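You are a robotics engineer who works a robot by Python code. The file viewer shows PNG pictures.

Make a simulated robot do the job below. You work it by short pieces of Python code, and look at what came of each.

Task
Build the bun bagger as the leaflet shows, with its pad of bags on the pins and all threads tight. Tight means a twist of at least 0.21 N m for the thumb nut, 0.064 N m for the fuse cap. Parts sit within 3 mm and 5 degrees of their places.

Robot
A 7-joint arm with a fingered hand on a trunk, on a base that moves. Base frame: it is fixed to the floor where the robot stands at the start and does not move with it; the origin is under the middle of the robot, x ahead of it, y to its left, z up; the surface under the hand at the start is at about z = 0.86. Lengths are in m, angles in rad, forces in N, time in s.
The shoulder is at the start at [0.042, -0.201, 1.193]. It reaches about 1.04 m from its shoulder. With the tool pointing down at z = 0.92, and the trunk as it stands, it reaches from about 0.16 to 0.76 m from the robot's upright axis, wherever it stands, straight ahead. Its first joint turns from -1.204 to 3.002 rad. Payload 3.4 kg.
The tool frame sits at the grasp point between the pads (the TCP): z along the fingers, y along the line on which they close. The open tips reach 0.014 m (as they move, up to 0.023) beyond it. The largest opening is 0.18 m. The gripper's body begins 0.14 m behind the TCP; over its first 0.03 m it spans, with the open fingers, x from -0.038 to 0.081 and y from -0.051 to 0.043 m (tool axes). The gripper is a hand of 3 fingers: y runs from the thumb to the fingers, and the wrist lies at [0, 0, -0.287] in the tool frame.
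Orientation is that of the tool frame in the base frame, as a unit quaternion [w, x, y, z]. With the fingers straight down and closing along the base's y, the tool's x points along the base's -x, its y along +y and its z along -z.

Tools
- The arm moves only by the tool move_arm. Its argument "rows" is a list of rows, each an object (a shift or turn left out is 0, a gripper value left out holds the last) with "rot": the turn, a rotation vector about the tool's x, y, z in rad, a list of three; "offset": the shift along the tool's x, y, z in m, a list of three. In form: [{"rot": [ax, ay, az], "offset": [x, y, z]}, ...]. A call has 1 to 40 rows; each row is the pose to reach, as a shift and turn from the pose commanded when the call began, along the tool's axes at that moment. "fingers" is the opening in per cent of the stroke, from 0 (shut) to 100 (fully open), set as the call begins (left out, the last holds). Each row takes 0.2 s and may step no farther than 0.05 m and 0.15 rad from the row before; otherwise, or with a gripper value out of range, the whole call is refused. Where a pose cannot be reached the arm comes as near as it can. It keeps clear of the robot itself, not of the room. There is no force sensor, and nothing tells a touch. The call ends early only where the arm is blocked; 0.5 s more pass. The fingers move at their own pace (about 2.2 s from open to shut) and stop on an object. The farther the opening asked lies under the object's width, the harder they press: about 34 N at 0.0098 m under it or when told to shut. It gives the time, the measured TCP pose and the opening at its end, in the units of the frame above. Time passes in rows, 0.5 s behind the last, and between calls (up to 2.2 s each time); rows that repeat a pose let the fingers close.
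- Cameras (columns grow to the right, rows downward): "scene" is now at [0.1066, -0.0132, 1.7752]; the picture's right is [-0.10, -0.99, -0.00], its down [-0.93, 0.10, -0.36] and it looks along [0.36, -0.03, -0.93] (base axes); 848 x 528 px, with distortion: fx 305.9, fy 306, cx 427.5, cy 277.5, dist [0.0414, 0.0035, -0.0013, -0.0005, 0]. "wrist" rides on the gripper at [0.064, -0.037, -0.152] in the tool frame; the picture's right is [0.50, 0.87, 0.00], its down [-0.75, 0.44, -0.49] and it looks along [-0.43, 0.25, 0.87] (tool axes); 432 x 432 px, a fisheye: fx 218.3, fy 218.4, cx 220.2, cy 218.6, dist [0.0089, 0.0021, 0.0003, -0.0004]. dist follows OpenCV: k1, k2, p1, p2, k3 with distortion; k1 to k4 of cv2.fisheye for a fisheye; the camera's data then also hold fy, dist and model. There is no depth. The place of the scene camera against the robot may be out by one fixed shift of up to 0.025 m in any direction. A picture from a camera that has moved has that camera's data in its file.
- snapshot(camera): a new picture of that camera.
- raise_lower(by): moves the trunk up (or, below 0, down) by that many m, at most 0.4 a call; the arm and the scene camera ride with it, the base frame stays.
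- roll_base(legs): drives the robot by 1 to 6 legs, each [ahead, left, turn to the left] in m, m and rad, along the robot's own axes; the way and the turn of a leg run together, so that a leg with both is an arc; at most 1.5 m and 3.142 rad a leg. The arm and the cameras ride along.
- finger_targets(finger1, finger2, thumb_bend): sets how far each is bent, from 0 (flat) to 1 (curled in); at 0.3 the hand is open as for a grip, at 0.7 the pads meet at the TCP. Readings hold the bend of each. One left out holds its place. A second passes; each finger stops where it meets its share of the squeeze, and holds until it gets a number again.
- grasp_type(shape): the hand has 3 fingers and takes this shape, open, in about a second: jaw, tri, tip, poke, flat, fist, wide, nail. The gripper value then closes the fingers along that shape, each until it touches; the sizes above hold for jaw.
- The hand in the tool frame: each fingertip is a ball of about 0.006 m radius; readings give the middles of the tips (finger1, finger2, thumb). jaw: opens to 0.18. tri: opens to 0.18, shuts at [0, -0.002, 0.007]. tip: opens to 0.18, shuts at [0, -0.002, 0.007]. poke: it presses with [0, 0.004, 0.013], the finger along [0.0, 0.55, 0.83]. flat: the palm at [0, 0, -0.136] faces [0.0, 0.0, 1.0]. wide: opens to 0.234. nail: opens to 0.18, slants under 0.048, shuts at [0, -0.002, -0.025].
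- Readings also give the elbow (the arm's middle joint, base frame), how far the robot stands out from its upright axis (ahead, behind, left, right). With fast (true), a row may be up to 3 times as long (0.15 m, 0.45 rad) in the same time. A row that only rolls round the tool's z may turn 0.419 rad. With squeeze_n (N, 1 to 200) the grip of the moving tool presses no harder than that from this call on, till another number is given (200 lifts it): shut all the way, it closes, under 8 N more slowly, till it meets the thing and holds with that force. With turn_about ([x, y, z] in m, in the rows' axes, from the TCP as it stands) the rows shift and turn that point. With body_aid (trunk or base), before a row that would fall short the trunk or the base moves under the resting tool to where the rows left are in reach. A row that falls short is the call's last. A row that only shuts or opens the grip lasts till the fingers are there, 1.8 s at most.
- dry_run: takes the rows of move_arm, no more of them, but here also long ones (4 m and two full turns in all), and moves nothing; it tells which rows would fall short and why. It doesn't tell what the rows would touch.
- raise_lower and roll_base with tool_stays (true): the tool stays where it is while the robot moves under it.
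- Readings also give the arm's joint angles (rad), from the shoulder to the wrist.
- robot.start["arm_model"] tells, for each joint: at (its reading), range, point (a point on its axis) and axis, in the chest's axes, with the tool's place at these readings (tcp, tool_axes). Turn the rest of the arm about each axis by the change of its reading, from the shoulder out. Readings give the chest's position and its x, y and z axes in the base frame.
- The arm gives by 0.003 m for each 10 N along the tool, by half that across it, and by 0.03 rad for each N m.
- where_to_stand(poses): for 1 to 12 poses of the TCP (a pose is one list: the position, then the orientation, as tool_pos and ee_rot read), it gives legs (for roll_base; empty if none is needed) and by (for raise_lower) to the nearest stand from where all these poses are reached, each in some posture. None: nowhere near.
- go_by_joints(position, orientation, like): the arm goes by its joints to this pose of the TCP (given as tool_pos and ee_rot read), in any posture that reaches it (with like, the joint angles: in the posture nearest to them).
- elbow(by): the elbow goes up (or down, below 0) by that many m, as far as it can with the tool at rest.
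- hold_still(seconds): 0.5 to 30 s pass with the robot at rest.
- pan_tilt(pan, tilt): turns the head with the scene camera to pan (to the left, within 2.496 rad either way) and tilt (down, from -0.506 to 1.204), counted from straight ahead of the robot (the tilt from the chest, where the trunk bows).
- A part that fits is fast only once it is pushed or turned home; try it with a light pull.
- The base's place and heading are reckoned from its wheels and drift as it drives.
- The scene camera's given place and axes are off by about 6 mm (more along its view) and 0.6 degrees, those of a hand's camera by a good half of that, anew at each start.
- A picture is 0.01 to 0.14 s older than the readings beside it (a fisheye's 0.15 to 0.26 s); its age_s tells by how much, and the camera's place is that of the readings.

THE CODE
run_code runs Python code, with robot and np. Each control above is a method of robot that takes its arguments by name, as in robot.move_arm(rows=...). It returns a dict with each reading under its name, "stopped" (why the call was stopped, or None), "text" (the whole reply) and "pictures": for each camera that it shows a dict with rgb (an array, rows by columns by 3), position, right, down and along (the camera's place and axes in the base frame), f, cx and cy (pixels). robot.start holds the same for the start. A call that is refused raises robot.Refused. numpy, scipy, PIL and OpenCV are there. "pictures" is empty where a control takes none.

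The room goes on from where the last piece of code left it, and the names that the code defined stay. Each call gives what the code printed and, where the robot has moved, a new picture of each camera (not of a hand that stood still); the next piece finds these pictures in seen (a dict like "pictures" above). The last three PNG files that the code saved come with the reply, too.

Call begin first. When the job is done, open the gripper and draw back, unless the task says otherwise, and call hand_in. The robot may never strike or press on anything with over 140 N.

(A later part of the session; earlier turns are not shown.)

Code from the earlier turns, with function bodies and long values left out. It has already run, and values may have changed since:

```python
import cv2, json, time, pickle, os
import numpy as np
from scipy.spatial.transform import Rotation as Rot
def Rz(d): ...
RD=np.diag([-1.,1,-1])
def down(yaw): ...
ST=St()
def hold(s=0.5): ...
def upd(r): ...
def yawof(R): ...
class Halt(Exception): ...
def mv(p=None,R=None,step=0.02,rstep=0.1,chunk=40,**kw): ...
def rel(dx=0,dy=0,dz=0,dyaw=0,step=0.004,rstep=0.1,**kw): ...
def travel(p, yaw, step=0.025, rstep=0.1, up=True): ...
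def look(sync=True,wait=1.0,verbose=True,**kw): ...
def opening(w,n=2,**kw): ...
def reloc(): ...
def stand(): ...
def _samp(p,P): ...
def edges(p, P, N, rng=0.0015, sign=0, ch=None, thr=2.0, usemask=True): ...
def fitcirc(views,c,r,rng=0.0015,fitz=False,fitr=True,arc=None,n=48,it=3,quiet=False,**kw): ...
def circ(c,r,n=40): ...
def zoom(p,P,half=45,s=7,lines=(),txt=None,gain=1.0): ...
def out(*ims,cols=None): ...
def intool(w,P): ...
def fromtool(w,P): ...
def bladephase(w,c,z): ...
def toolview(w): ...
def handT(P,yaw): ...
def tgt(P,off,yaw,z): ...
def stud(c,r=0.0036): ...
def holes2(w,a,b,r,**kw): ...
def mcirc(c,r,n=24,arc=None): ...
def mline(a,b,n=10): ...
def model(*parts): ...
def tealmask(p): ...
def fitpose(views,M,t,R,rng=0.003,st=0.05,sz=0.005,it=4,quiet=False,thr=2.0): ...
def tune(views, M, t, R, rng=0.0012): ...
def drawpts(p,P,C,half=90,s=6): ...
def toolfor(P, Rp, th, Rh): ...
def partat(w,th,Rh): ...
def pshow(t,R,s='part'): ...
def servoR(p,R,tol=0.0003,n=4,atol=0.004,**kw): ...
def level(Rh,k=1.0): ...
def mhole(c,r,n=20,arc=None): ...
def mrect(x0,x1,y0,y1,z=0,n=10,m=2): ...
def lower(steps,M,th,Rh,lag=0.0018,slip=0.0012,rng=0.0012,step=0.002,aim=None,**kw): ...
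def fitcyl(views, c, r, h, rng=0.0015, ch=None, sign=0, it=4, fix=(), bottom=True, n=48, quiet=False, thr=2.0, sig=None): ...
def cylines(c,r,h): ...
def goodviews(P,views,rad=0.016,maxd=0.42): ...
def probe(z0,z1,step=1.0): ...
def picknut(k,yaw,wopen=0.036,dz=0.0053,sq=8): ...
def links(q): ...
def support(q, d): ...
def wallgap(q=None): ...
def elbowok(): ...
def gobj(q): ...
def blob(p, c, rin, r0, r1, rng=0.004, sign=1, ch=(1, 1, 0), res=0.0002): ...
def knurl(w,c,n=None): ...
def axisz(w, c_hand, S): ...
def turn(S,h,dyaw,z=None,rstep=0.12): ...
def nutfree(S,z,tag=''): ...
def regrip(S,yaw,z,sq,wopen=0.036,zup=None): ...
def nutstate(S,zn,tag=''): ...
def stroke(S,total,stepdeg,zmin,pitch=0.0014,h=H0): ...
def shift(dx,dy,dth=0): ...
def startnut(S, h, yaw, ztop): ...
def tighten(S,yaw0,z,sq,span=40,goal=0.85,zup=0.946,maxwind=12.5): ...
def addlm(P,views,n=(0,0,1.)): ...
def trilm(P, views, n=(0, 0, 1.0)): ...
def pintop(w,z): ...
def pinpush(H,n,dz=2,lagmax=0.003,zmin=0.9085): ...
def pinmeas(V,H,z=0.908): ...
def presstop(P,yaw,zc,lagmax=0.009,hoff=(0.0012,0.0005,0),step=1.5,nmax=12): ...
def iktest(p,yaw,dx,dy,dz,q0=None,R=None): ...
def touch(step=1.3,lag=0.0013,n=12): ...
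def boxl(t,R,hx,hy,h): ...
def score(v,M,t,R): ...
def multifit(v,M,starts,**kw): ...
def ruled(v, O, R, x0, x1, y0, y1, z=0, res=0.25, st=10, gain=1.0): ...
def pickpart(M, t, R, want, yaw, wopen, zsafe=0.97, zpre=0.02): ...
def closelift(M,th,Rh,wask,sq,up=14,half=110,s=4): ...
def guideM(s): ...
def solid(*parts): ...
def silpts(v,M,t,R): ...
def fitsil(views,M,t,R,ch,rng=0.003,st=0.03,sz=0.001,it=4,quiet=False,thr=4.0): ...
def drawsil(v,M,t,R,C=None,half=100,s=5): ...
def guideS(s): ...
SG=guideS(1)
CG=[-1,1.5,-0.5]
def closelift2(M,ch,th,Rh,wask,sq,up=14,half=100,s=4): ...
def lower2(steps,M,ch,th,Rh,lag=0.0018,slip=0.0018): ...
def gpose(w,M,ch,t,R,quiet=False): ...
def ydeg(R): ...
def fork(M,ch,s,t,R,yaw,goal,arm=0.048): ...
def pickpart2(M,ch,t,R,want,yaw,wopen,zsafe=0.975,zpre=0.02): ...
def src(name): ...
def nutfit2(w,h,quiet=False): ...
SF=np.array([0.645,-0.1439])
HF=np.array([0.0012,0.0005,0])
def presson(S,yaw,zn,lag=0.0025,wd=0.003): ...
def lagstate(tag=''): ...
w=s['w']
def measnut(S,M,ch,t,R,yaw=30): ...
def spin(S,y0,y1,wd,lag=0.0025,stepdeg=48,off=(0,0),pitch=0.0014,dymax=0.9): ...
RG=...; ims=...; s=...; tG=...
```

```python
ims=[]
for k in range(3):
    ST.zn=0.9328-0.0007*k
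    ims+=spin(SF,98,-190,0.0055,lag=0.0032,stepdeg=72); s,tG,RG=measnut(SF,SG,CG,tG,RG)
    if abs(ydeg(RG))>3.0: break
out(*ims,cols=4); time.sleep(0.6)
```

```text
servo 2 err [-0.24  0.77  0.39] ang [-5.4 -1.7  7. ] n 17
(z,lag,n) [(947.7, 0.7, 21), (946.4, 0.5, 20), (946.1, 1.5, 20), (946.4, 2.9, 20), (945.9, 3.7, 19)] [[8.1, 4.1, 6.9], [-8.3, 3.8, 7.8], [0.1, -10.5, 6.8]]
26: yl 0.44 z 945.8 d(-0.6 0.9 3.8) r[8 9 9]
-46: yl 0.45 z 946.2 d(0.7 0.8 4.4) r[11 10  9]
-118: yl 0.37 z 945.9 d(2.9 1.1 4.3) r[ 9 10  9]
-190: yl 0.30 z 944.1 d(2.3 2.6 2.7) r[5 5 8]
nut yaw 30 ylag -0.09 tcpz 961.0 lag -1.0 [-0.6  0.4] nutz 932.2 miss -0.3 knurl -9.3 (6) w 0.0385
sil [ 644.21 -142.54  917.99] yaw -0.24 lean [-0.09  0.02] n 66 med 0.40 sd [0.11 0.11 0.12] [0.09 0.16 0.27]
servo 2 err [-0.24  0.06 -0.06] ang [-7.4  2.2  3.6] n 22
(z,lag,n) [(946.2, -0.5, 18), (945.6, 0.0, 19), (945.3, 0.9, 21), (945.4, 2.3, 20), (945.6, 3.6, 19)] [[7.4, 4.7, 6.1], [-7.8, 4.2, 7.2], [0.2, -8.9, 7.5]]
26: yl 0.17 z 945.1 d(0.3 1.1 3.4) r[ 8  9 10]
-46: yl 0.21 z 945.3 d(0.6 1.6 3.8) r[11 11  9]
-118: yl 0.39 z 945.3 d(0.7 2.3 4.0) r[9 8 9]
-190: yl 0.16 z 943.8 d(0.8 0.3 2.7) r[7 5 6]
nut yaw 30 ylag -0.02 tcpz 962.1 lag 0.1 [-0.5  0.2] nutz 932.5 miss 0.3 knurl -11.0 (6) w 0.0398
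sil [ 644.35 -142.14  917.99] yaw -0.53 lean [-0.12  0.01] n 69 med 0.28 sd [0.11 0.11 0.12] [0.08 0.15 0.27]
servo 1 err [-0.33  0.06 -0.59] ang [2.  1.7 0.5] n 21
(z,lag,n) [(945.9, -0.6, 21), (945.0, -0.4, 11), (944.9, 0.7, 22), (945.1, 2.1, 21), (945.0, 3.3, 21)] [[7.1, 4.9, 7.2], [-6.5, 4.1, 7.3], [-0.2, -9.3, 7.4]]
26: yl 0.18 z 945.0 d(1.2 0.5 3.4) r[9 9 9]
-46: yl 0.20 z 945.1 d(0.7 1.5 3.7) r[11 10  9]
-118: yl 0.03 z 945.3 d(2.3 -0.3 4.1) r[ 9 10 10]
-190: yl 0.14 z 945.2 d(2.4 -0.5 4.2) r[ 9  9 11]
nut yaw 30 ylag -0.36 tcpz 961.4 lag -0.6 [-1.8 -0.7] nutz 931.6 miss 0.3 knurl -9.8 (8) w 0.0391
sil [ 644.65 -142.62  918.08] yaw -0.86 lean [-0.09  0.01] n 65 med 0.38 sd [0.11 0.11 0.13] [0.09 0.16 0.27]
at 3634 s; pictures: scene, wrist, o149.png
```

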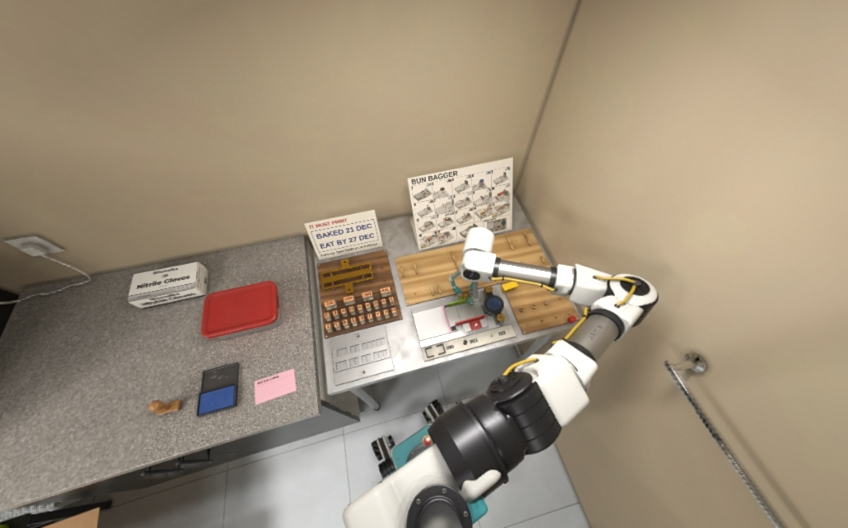

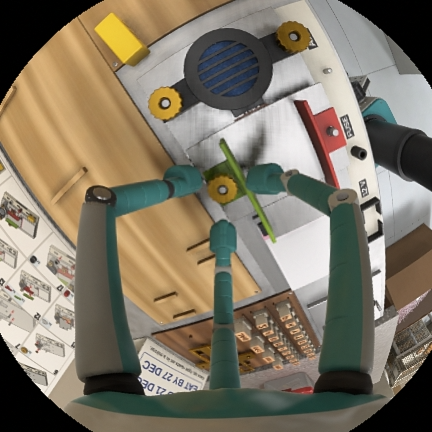

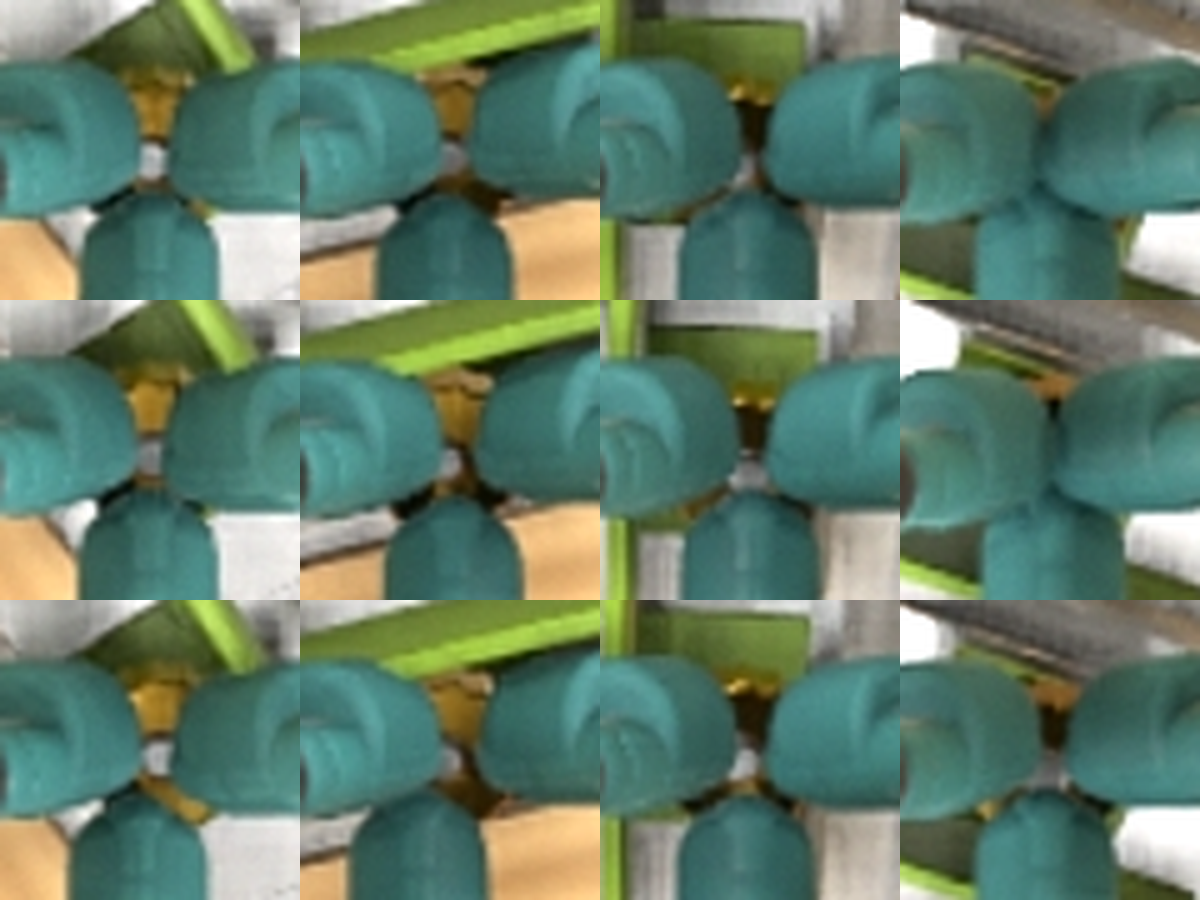

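```python
w,tG,RG=fork(SG,CG,1,tG,RG,90,1.3)
out(drawsil(w,SG,tG,RG,half=90,s=5)); time.sleep(0.5)
```

```text
servo 2 err [ 0.09 -0.75  0.15] ang [-5.7 -2.5  8.2] n 15
sil [ 644.16 -142.89  917.93] yaw -0.95 lean [0.03 0.  ] n 64 med 0.18 sd [0.11 0.11 0.15] [0.08 0.08 0.22]
sil [ 644.5  -143.01  917.88] yaw -0.89 lean [0.06 0.  ] n 67 med 0.26 sd [0.11 0.11 0.15] [0.08 0.07 0.23]
sil [ 643.87 -143.23  918.01] yaw -0.91 lean [0.02 0.01] n 70 med 0.25 sd [0.11 0.11 0.13] [0.07 0.08 0.23]
sil [ 643.83 -143.09  917.85] yaw -0.44 lean [0.05 0.01] n 76 med 0.25 sd [0.11 0.11 0.12] [0.07 0.08 0.22]
sil [ 644.14 -142.81  917.94] yaw -0.46 lean [0.03 0.  ] n 76 med 0.23 sd [0.11 0.11 0.1 ] [0.07 0.08 0.23]
sil [ 644.03 -142.88  918.05] yaw -0.29 lean [0.02 0.01] n 80 med 0.27 sd [0.11 0.11 0.12] [0.07 0.08 0.23]
sil [ 644.16 -142.98  917.95] yaw -0.69 lean [0.02 0.02] n 74 med 0.27 sd [0.11 0.11 0.14] [0.08 0.09 0.26]
at 3664 s; pictures: scene, wrist, o150.png
```

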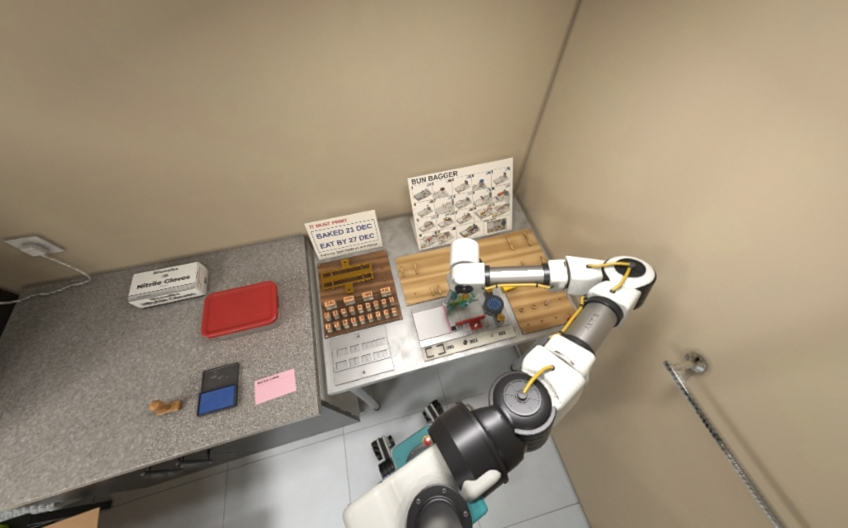

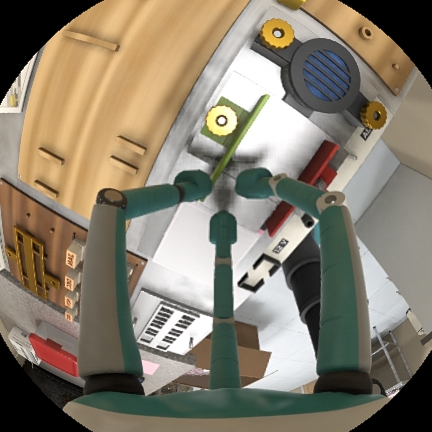

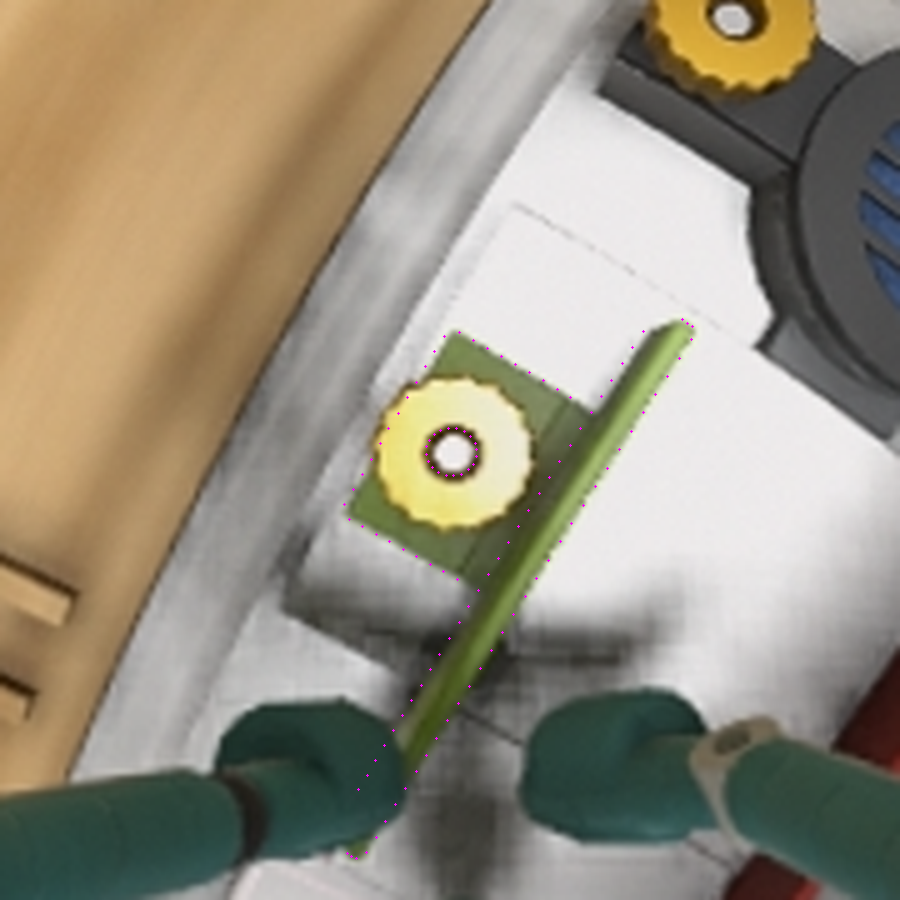

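```python
def ft(**kw): return upd(robot.finger_targets(**kw))
w=look(verbose=False); travel([SF[0],SF[1],0.975],0); opening(0.038,n=1,squeeze_n=30); turn(SF,HF,-60-ST.yaw,rstep=0.145); hold(0.5)
ft(thumb_bend=0.51); hold(1.0); print(ST.r['bend'],(ST.tips*1000).round(1).tolist())
w=servoR(tgt(SF,HF,-60,0.958),down(-60),tol=0.0005,n=2,atol=0.03); print(ST.r['bend'],(ST.tips*1000).round(1).tolist())
ST.zn=0.9312; s=nutstate(SF,ST.zn,'above'); w=s['w']
def tipsw(w): return np.array([fromtool(w,p) for p in ST.tips])
print((tipsw(w)*1000).round(1))
out(zoom(w,[SF[0]-0.02,SF[1],0.93],half=90,s=5,lines=[circ(np.r_[p[:2],0.925],0.006) for p in tipsw(w)])); time.sleep(0.5)
```

```text
[0.62, 0.61, 0.51] [[21.1, 11.3, 8.3], [-21.7, 12.3, 8.2], [0.6, -49.1, 6.2]]
servo 2 err [ 0.34  0.7  -0.01] ang [ 4.4  2.7 -7.7] n 17
[0.62, 0.61, 0.51] [[21.1, 11.3, 8.3], [-21.7, 12.3, 8.2], [0.6, -49.1, 6.2]]
above yaw -60 ylag -0.00 tcpz 958.1 lag 0.1 [0. 0.] nutz 933.2 miss 0.3 knurl -9.5 (3) w 0.0504
[[ 642.8 -119.9  949.7]
 [ 665.3 -156.3  950. ]
 [ 601.1 -168.2  951.9]]
at 3680 s; pictures: scene, wrist, o151.png
```

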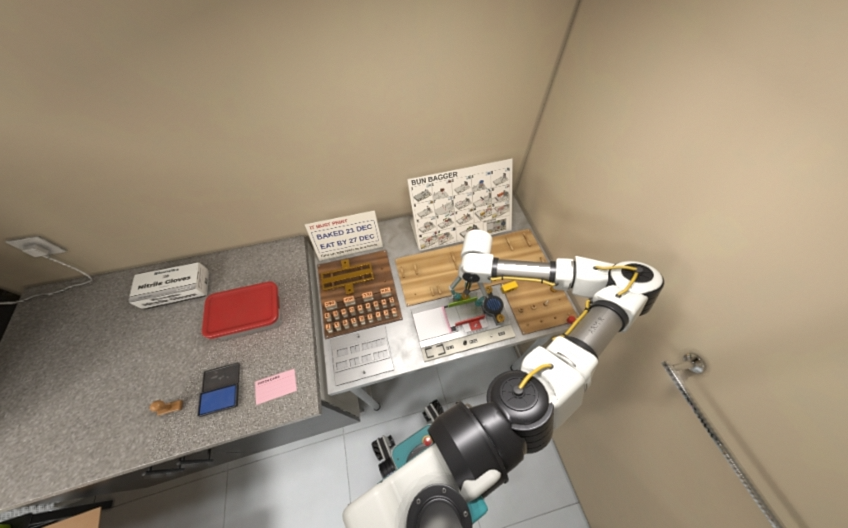

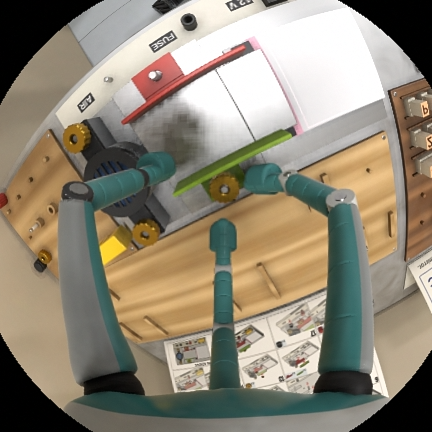

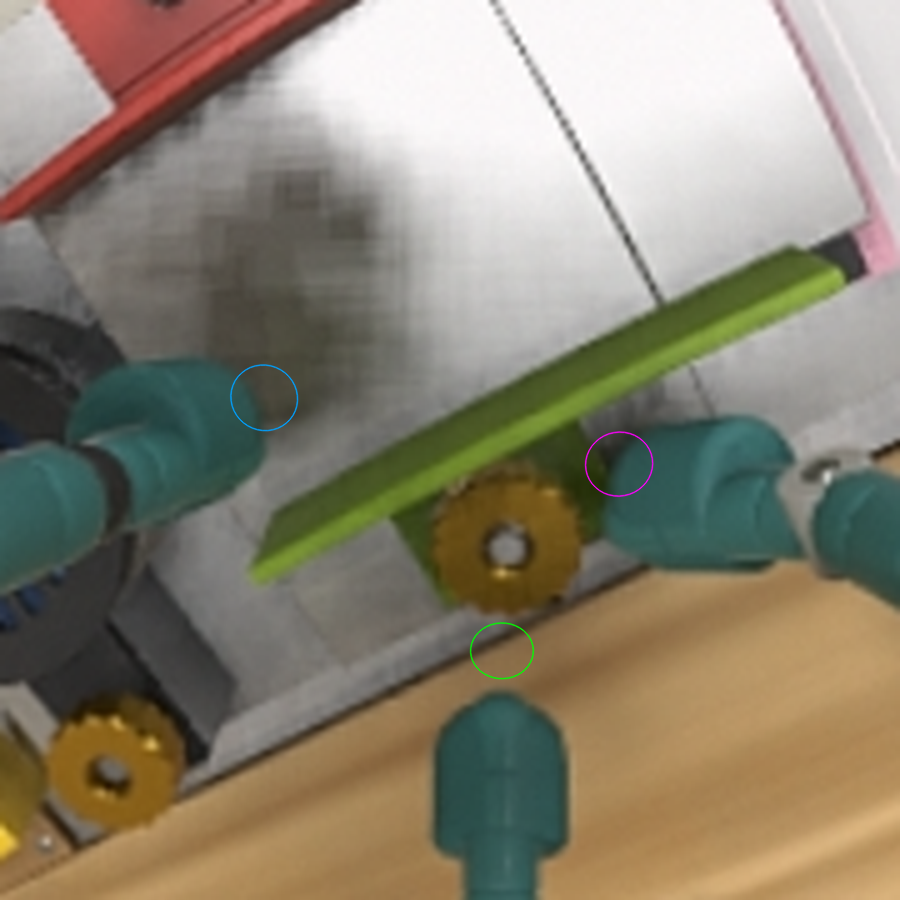

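```python
def st2(S,tag=''):
    w=look(sync=False,verbose=False,wait=0.7); t=toolview(w); c0=RD@w['tR'].T@(np.array([S[0],S[1],ST.zn])-w['tp'])
    c,r=fitcirc(tealmask(t),c0,0.013,rng=0.0018,ch=[1,0,-1],sign=-1,n=96,quiet=True,fitr=False); ph,amp=knurl(t,c,16)
    dy=(yawof(w['tR'])-yawof(ST.cR_)+180)%360-180; d=(w['tp']-ST.cp_)*1000; y=yawof(w['tR'])
    print(tag,'yaw %.0f yl %.2f z %.1f d(%.1f %.1f %.1f) n%d ph %.1f world %.1f (%.0f)'%(ST.yaw,dy,w['tp'][2]*1000,*d,w['nl'],ph,(ph+y)%22.5,amp),'c',(c[:2]*1000).round(1),'tips',(ST.tips[:,:2]*1000).round(1).tolist())
    return dict(w=w,t=t,c=c,ph=ph,amp=amp,dy=dy,d=d,y=y)
for z in (0.946,0.940,0.9345):
    mv([ST.cp_[0],ST.cp_[1],z],step=0.003); s=st2(SF,'down')
    if np.abs(s['d']).max()>2: raise Halt('lag')
ims=[zoom(s['t'],[0,0,-0.004],half=45,s=6,gain=1.4)]
upd(robot.move_arm(rows=[{'offset':[0,0,0],'rot':[0,0,0]}],squeeze_n=20)); print(ST.r['bend'])
ft(finger1=0.72,finger2=0.72); hold(1.0); s=st2(SF,'closed'); print(ST.r['bend']); ims.append(zoom(s['t'],[0,0,-0.004],half=45,s=6,gain=1.4))
out(*ims); time.sleep(0.5)
```

```text
down yaw -60 yl 0.01 z 947.0 d(0.6 0.9 1.0) n27 ph -10.9 world 19.6 (7) c [ 1.3 -0.3] tips [[21.1, 11.3], [-21.7, 12.3], [0.6, -49.1]]
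down yaw -60 yl 0.01 z 940.3 d(0.5 0.0 0.3) n20 ph -10.0 world 20.5 (7) c [0.4 0.2] tips [[21.1, 11.3], [-21.7, 12.3], [0.6, -49.1]]
down yaw -60 yl 0.04 z 933.9 d(1.1 -0.2 -0.6) n26 ph -9.3 world 21.2 (7) c [-0.3 -0.1] tips [[21.1, 11.3], [-21.7, 12.3], [0.6, -49.1]]
[0.62, 0.61, 0.51]
closed yaw -60 yl 0.03 z 934.8 d(3.0 0.8 0.3) n27 ph -9.2 world 21.3 (6) c [-0.4 -2.2] tips [[15.3, 7.3], [-15.3, 7.2], [0.6, -49.1]]
[0.65, 0.66, 0.51]
at 3688 s; pictures: scene, wrist, o152.png
```

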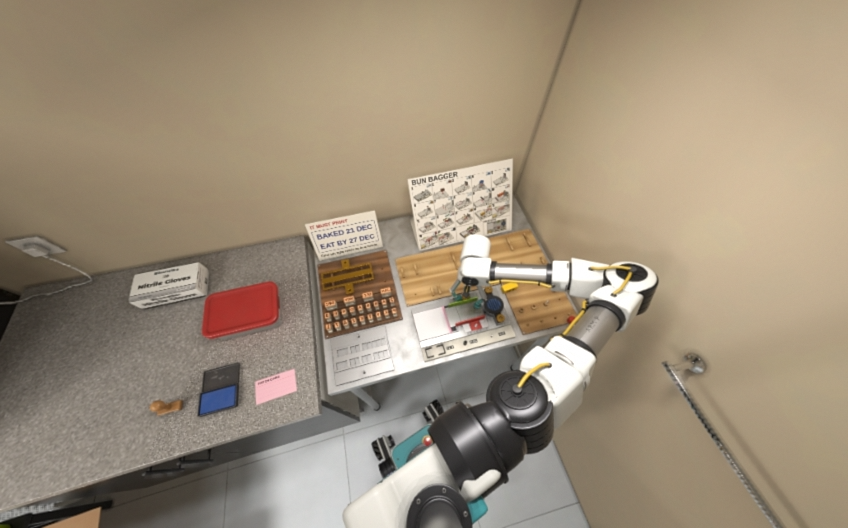

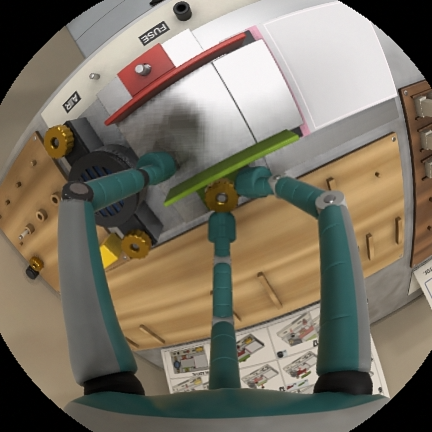

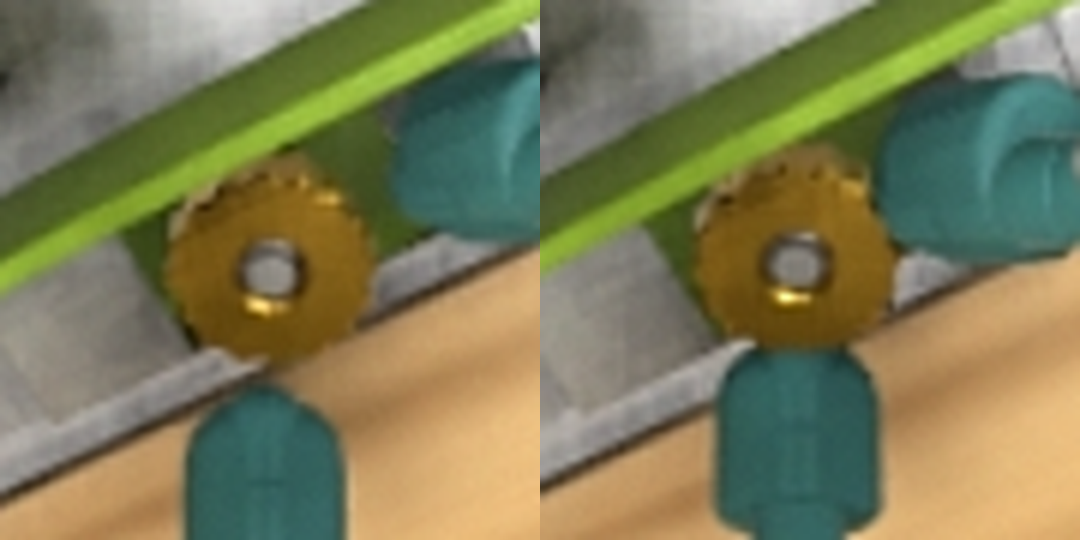

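```python
h2=np.array([0.0018,0.0024,0]); ims=[]
mv(tgt(SF,h2,-60,0.9342),step=0.002); s=st2(SF,'centred'); ph=s['ph']; wind=0
for k in range(10):
    turn(SF,h2,-4); s=st2(SF); wind+=(s['ph']-ph+8)%22.5-8; ph=s['ph']; print('   wind %.1f'%wind); ims.append(zoom(s['t'],[0,0,-0.004],half=36,s=5,gain=1.5))
    if wind>10: break
out(*ims,cols=5); time.sleep(0.5)
```

```text
centred yaw -60 yl 0.06 z 935.0 d(3.6 1.1 0.8) n27 ph -7.1 world 0.9 (4) c [ 1.2 -1.3] tips [[15.0, 8.4], [-14.6, 7.3], [0.6, -49.1]]
 yaw -64 yl 0.10 z 934.8 d(3.4 0.9 0.6) n27 ph -4.4 world 21.7 (5) c [ 1.1 -1.3] tips [[15.2, 7.6], [-15.2, 9.5], [0.6, -49.1]]
   wind 2.7
 yaw -68 yl 0.14 z 935.1 d(3.4 1.1 0.9) n28 ph -1.1 world 21.1 (6) c [ 1.8 -1.6] tips [[15.1, 5.9], [-15.2, 9.5], [0.6, -49.1]]
   wind 6.0
 yaw -72 yl 0.15 z 934.8 d(3.7 1.1 0.6) n24 ph 3.5 world 21.6 (5) c [ 2.2 -1.4] tips [[15.1, 5.9], [-14.6, 9.7], [0.6, -49.1]]
   wind 10.6
at 3694 s; pictures: scene, wrist, o153.png
```

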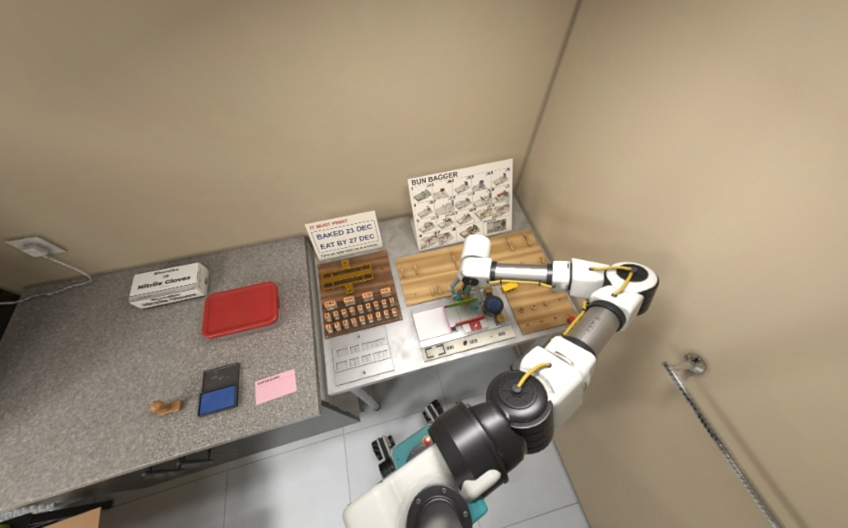

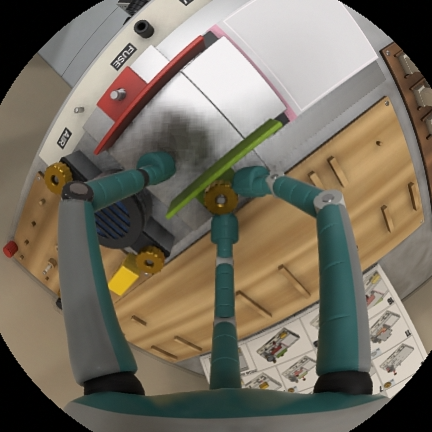

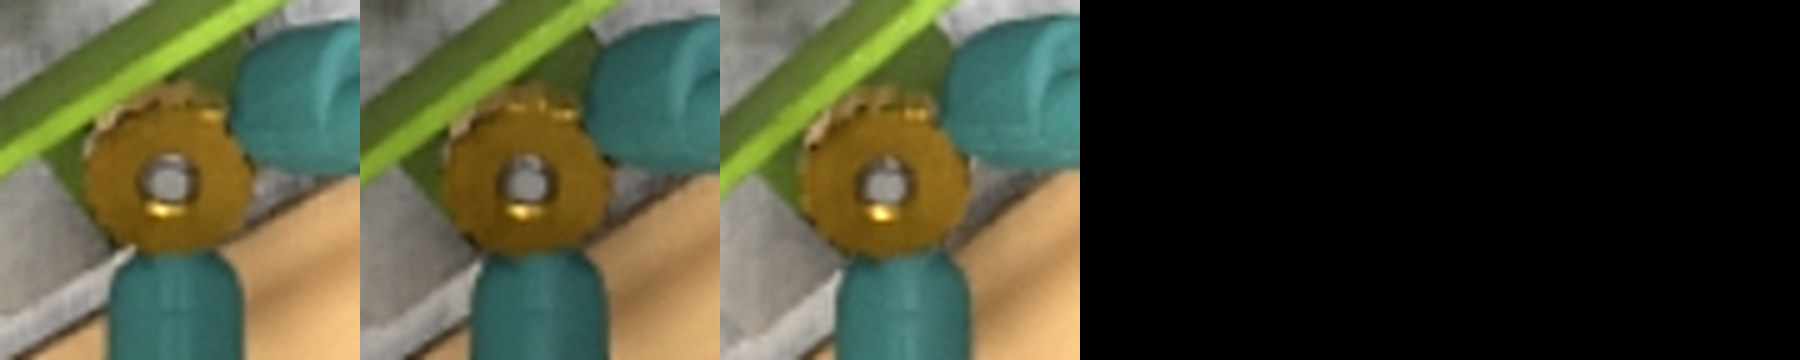

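```python
import glob,subprocess
fs=sorted(glob.glob('/workdir/runs/*')); print(len(fs),fs[:5],fs[-3:])
print(subprocess.run("grep -rl 'lag,windup' /workdir/runs | head; ls /workdir/pics | head -5; ls /workdir/pics | wc -l",shell=True,capture_output=True,text=True).stdout)
```

```text
1 ['/workdir/runs/start0'] ['/workdir/runs/start0']
/workdir/runs/start0/.link/out101
/workdir/runs/start0/.link/out102
/workdir/runs/start0/.link/in101
/workdir/runs/start0/.link/in222
/workdir/runs/start0/.link/out196
/workdir/runs/start0/.link/out105
0
at 3694 s; pictures: none, as the robot has not moved
```

```python
upd(robot.move_arm(rows=[{'offset':[0,0,0],'rot':[0,0,0]}],squeeze_n=34))
ft(finger1=0.74,finger2=0.74); hold(1.0); s=st2(SF,'sq34'); print(ST.r['bend']); ims=[zoom(s['t'],[0,0,-0.004],half=36,s=5,gain=1.5)]
h2=np.array([0.0003,0.0036,0]); mv(tgt(SF,h2,ST.yaw,0.9338),step=0.002); s=st2(SF,'centred'); ims.append(zoom(s['t'],[0,0,-0.004],half=36,s=5,gain=1.5))
ph=s['ph']
for k in range(8):
    turn(SF,h2,-3); s=st2(SF); wind+=(s['ph']-ph+8)%22.5-8; ph=s['ph']; print('   wind %.1f'%wind); ims.append(zoom(s['t'],[0,0,-0.004],half=36,s=5,gain=1.5))
    if wind>21: break
out(*ims,cols=5); time.sleep(0.5)
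```

```text
sq34 yaw -72 yl 0.17 z 934.7 d(5.0 2.4 0.5) n30 ph 2.2 world 20.3 (5) c [ 2.8 -3.4] tips [[13.8, 2.6], [-15.2, 7.5], [0.6, -49.1]]
[0.67, 0.65, 0.51]
centred yaw -72 yl 0.25 z 934.9 d(5.4 3.2 1.1) n33 ph 2.5 world 20.8 (5) c [ 2.1 -2.6] tips [[14.8, 3.7], [-14.6, 8.6], [0.6, -49.1]]
 yaw -75 yl -0.09 z 934.9 d(5.3 3.1 1.1) n29 ph 6.0 world 20.9 (4) c [ 2.5 -2.3] tips [[15.3, 2.8], [-14.5, 9.5], [0.6, -49.1]]
   wind 14.1
 yaw -78 yl -0.19 z 934.7 d(5.4 2.9 0.9) n28 ph 8.9 world 20.7 (5) c [ 2.5 -2.2] tips [[15.3, 2.8], [-12.9, 10.0], [0.6, -49.1]]
   wind 16.9
 yaw -81 yl -0.04 z 935.1 d(5.3 2.7 1.3) n30 ph -10.5 world 21.0 (6) c [ 2.6 -1.7] tips [[15.3, 2.8], [-12.8, 11.2], [0.6, -49.1]]
   wind 20.1
 yaw -84 yl -0.00 z 934.7 d(5.3 2.7 0.9) n31 ph -7.8 world 20.7 (6) c [ 2.5 -2.3] tips [[15.6, 1.5], [-11.8, 12.5], [0.6, -49.1]]
   wind 22.8
at 3704 s; pictures: scene, wrist, o154.png
```

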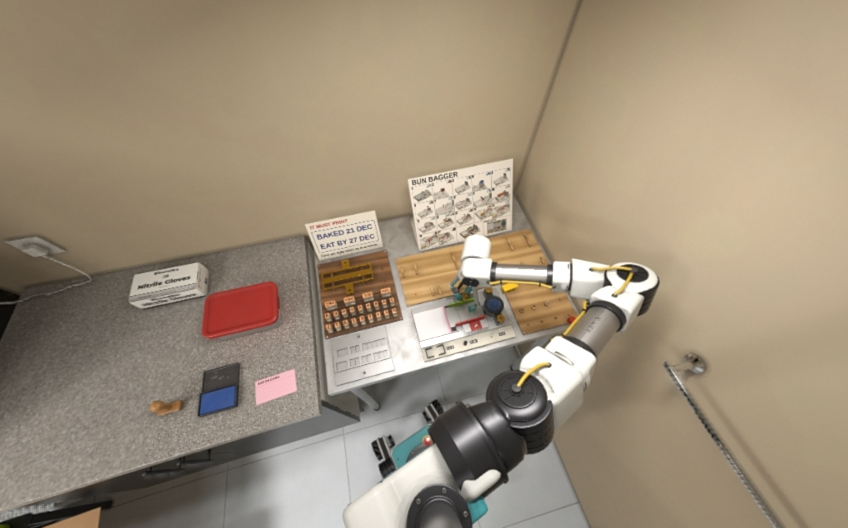

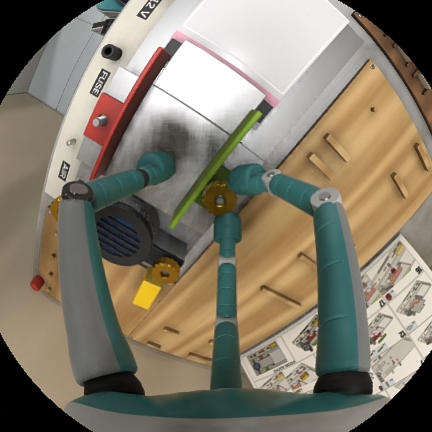

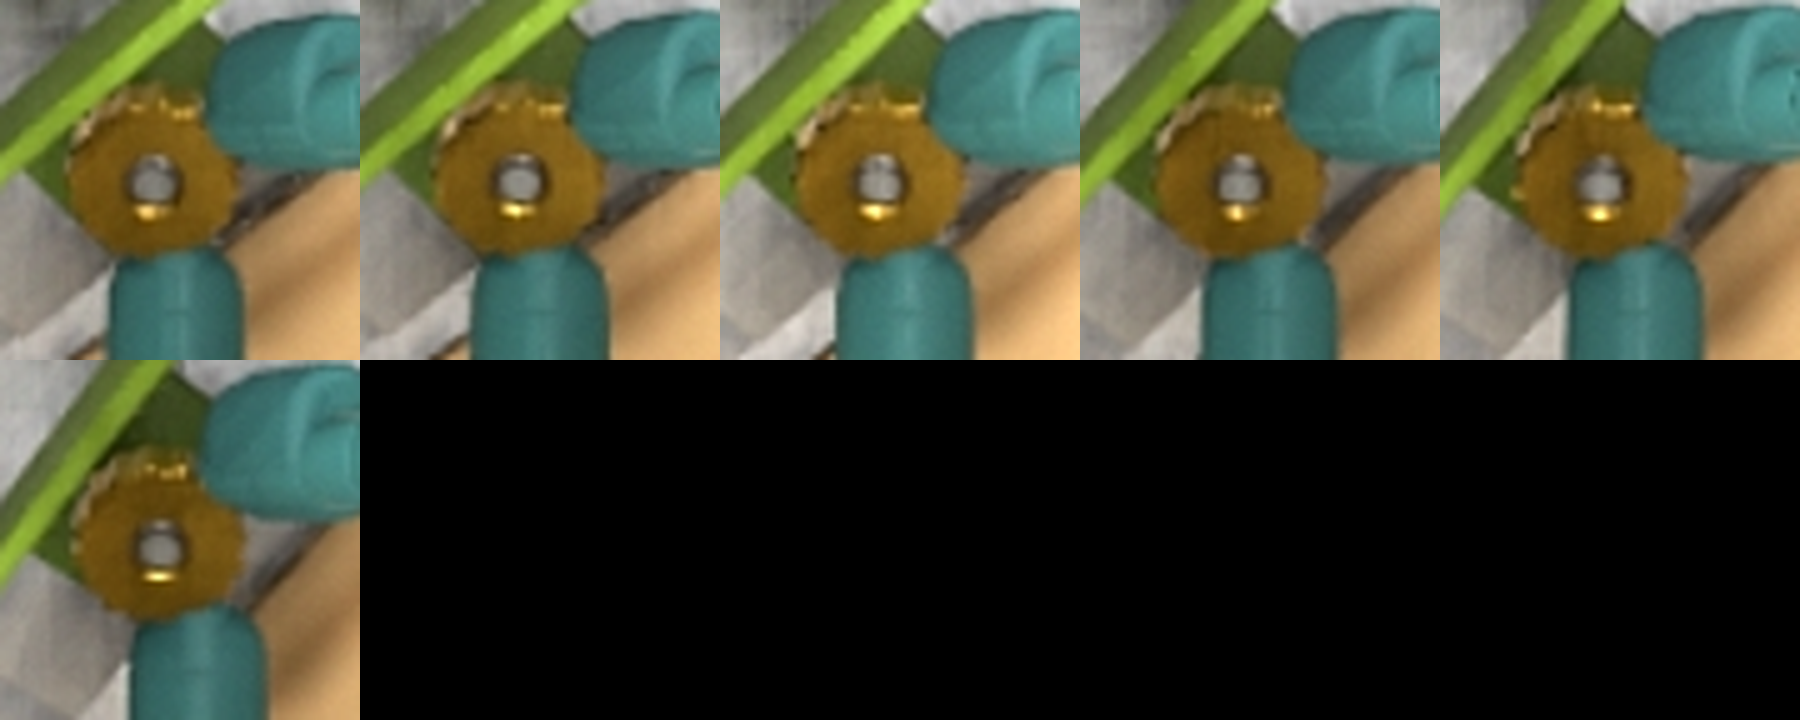

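```python
turn(SF,np.array([0.0012,0.002,0]),4)
ft(finger1=0.575,finger2=0.575); mv(tgt(SF,HF,ST.yaw,0.9345),step=0.002); s=st2(SF,'open'); ims=[zoom(s['t'],[0,0,-0.004],half=45,s=5,gain=1.5)]
print(ST.r['bend'],(ST.tips*1000).round(1).tolist())
w=look(); gpose(w,SG,CG,tG,RG)
toff=0.012; h3=HF+[-toff,0,0]
ft(finger1=0.555); w=servoR(tgt(SF,h3,-78,0.9345),down(-78),tol=0.0006,n=2,atol=0.03); ST.yaw=-78
ft(finger1=0.59,finger2=0.675); s=st2(SF,'near'); s0=s; ims.append(zoom(s['t'],[-0.008,0,-0.004],half=45,s=5,gain=1.5)); print(ST.r['bend'],(ST.tips*1000).round(1).tolist())
out(*ims); time.sleep(0.5)
```

```text
open yaw -80 yl -0.14 z 934.5 d(1.1 1.0 0.0) n26 ph -10.9 world 21.5 (8) c [ 2.  -0.7] tips [[31.7, 17.9], [-31.4, 17.6], [0.6, -49.1]]
[0.57, 0.57, 0.51] [[31.7, 17.9, 7.0], [-31.4, 17.6, 6.6], [0.6, -49.1, 6.2]]
vis [ 645.24 -141.92  934.5 ] yaw -80.15 tilt [1.1 1.2] n 26 | vis-cmd [0.94 0.88 0.  ] vis-cam [0.7 0.7 0.3] w 0.0595
sil [ 644.64 -143.29  918.07] yaw -0.65 lean [ 0.13 -0.02] n 79 med 0.24 sd [0.11 0.1  0.09] [0.07 0.1  0.23]
servo 1 err [-0.1  -0.17 -0.  ] ang [-3.7 -0.6  3.4] n 28
near yaw -78 yl 0.00 z 934.6 d(0.1 0.1 0.1) n28 ph 9.8 world 21.6 (7) c [-10.2   0.2] tips [[28.0, 16.7], [-11.5, 6.9], [0.6, -49.1]]
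[0.59, 0.67, 0.51] [[28.0, 16.7, 7.3], [-11.5, 6.9, 7.7], [0.6, -49.1, 6.2]]
at 3713 s; pictures: scene, wrist, o155.png
```

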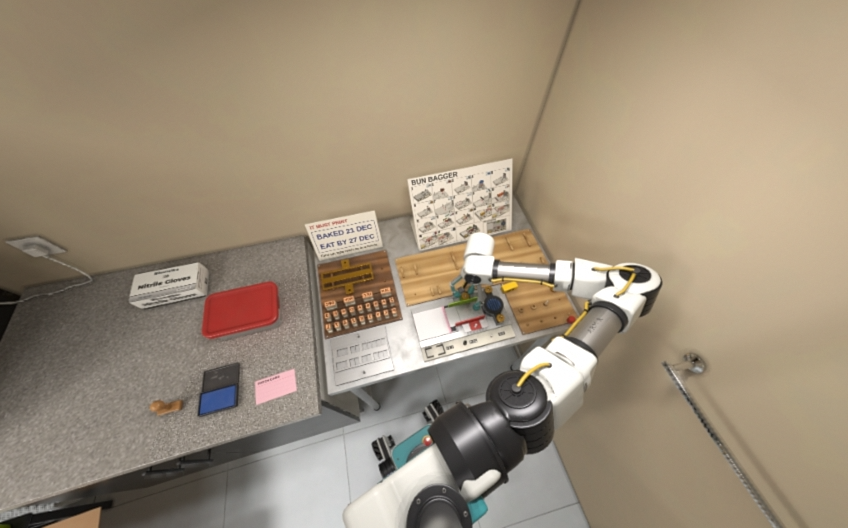

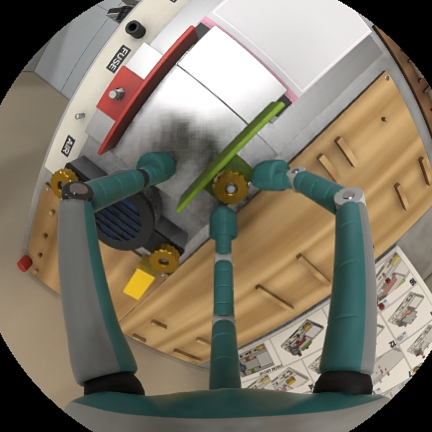

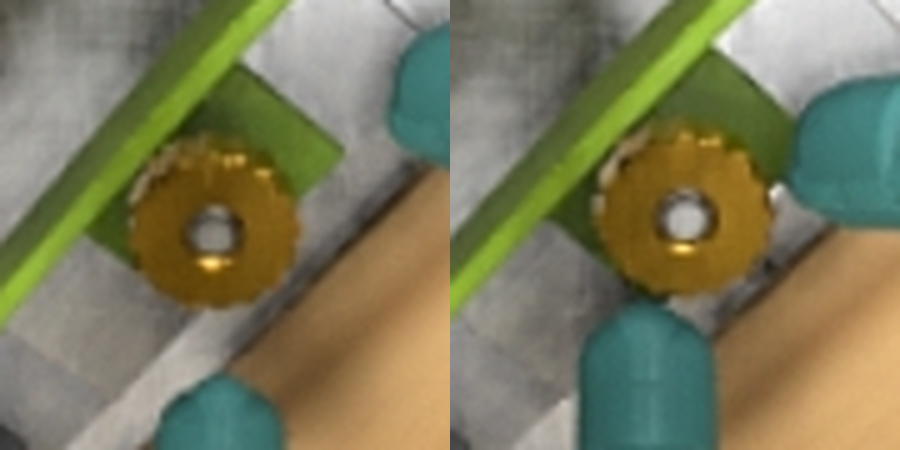

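```python
def st3(S,tag=''):
    s=st2(S,tag); w=s['w']; F=(Rz(-s['y'])@s['d'])[:2]/0.15; c=s['c'][:2]; M=np.radians(s['dy'])/0.03
    T=M-(c[0]*F[1]-c[1]*F[0]); wp=(s['ph']+s['y'])%22.5; dp=(wp-ST.wp+15)%22.5-15; ST.wp=wp; ST.turned-=dp
    print('      F',F.round(0),'M %.2f T %.2f turned %.1f'%(M,T,ST.turned),'tipz',(ST.tips[:2,2]*1000).round(1),ST.r['bend']); s['T']=T; s['F']=F; return s
def setsq(n): upd(robot.move_arm(rows=[{'offset':[0,0,0],'rot':[0,0,0]}],squeeze_n=n))
ST.wp=21.6; ST.turned=0; ims=[]
for sq in (10,16,22):
    setsq(sq); ft(finger1=0.67,finger2=0.75); hold(0.5)
    mv(tgt(SF,h3+[0,0.00013*sq,0],ST.yaw,0.9342),step=0.002); s=st3(SF,'sq%d'%sq); ims.append(zoom(s['t'],[-0.008,0,-0.004],half=40,s=6,gain=1.5))
    if ST.turned>8: break
out(*ims); time.sleep(0.5)
```

```text
sq10 yaw -78 yl 0.02 z 934.5 d(2.2 -0.2 0.3) n32 ph 8.9 world 20.7 (8) c [-11.3  -0.3] tips [[24.3, 14.4], [-5.6, 2.9], [0.6, -49.1]]
      F [ 4. 14.] M 0.01 T 0.17 turned 0.9 tipz [9.3 6. ] [0.6, 0.7, 0.51]
sq16 yaw -78 yl 0.02 z 934.7 d(3.1 -0.2 0.5) n32 ph 8.1 world 19.9 (6) c [-11.3  -0.5] tips [[23.3, 13.1], [-6.2, 2.6], [0.6, -49.1]]
      F [ 5. 20.] M 0.01 T 0.23 turned 1.7 tipz [10.1  6.2] [0.61, 0.7, 0.51]
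sq22 yaw -78 yl -0.02 z 935.2 d(4.4 0.2 1.0) n29 ph 8.7 world 20.5 (6) c [-11.1  -1. ] tips [[23.3, 13.1], [-4.6, 2.2], [0.6, -49.1]]
      F [ 5. 29.] M -0.01 T 0.30 turned 1.1 tipz [10.1  5.8] [0.61, 0.7, 0.51]
at 3721 s; pictures: scene, wrist, o156.png
```

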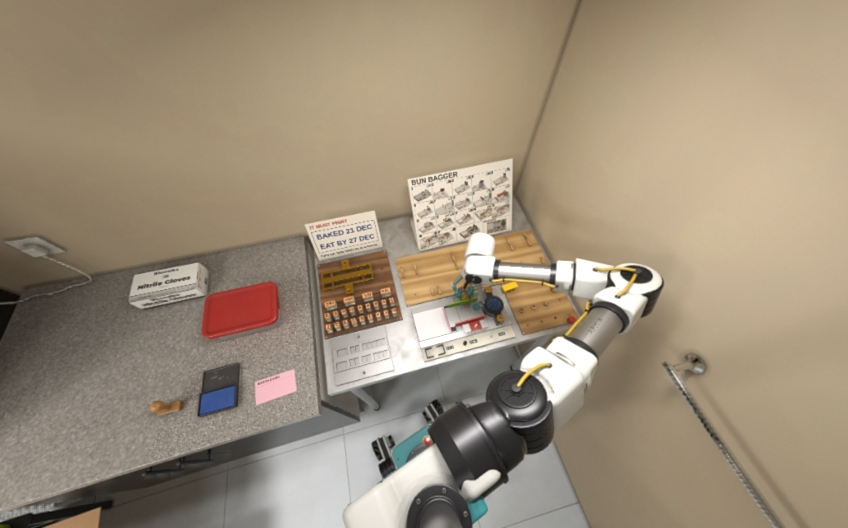

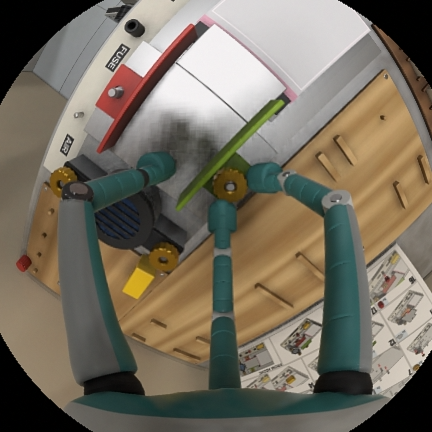

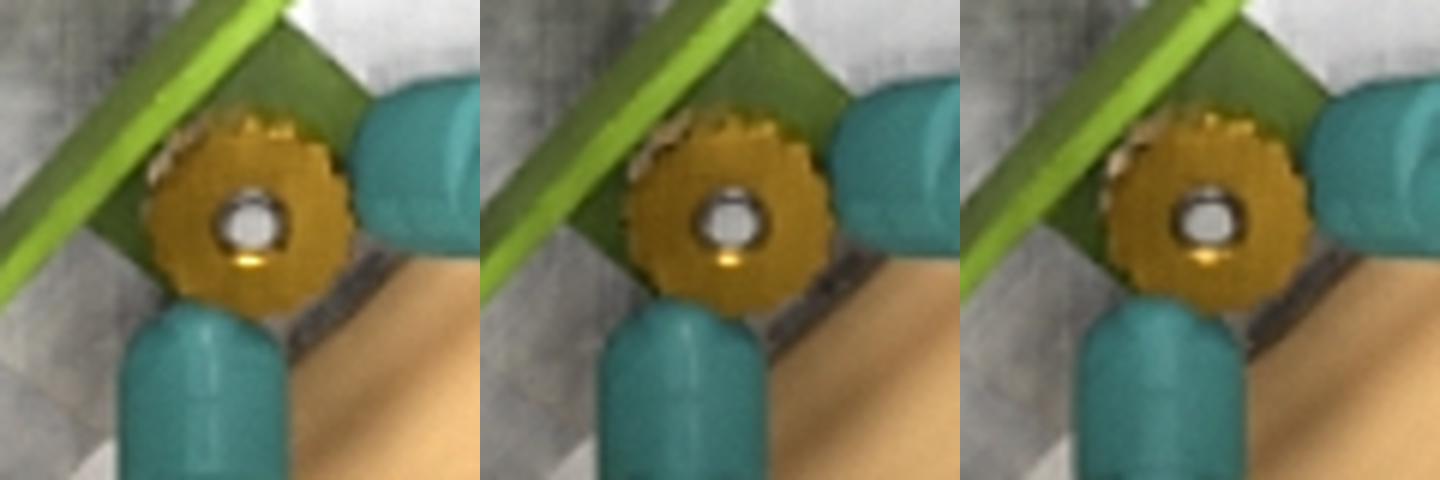

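```python
print('tilt',(Rot.from_matrix(s['w']['tR']@ST.cR_.T).as_rotvec()*1000).round(1),(Rot.from_matrix(s0['w']['tR']@ST.cR_.T).as_rotvec()*1000).round(1)); ims=[]
for sq in (28,34):
    setsq(sq); ft(finger1=0.69,finger2=0.77); hold(0.5)
    mv(tgt(SF,h3+[0,0.00016*sq,0],ST.yaw,0.9338),step=0.002); s=st3(SF,'sq%d'%sq); ims.append(zoom(s['t'],[-0.008,0,-0.004],half=40,s=6,gain=1.5))
    print('tilt',(Rot.from_matrix(s['w']['tR']@ST.cR_.T).as_rotvec()*1000).round(1))
    if ST.turned>8: break
out(*ims); time.sleep(0.5)
```

```text
tilt [ 2.3 -5.4 -0.4] [ 0.  -0.1  0. ]
sq28 yaw -78 yl -0.07 z 934.8 d(5.2 -0.3 1.0) n31 ph 0.7 world 12.4 (7) c [-11.8  -0.2] tips [[22.5, 14.9], [-5.5, 1.2], [0.6, -49.1]]
      F [ 9. 33.] M -0.04 T 0.35 turned 9.2 tipz [10.9  5.4] [0.61, 0.71, 0.51]
tilt [ 4.3 -9.4 -1.3]
at 3724 s; pictures: scene, wrist, o157.png
```

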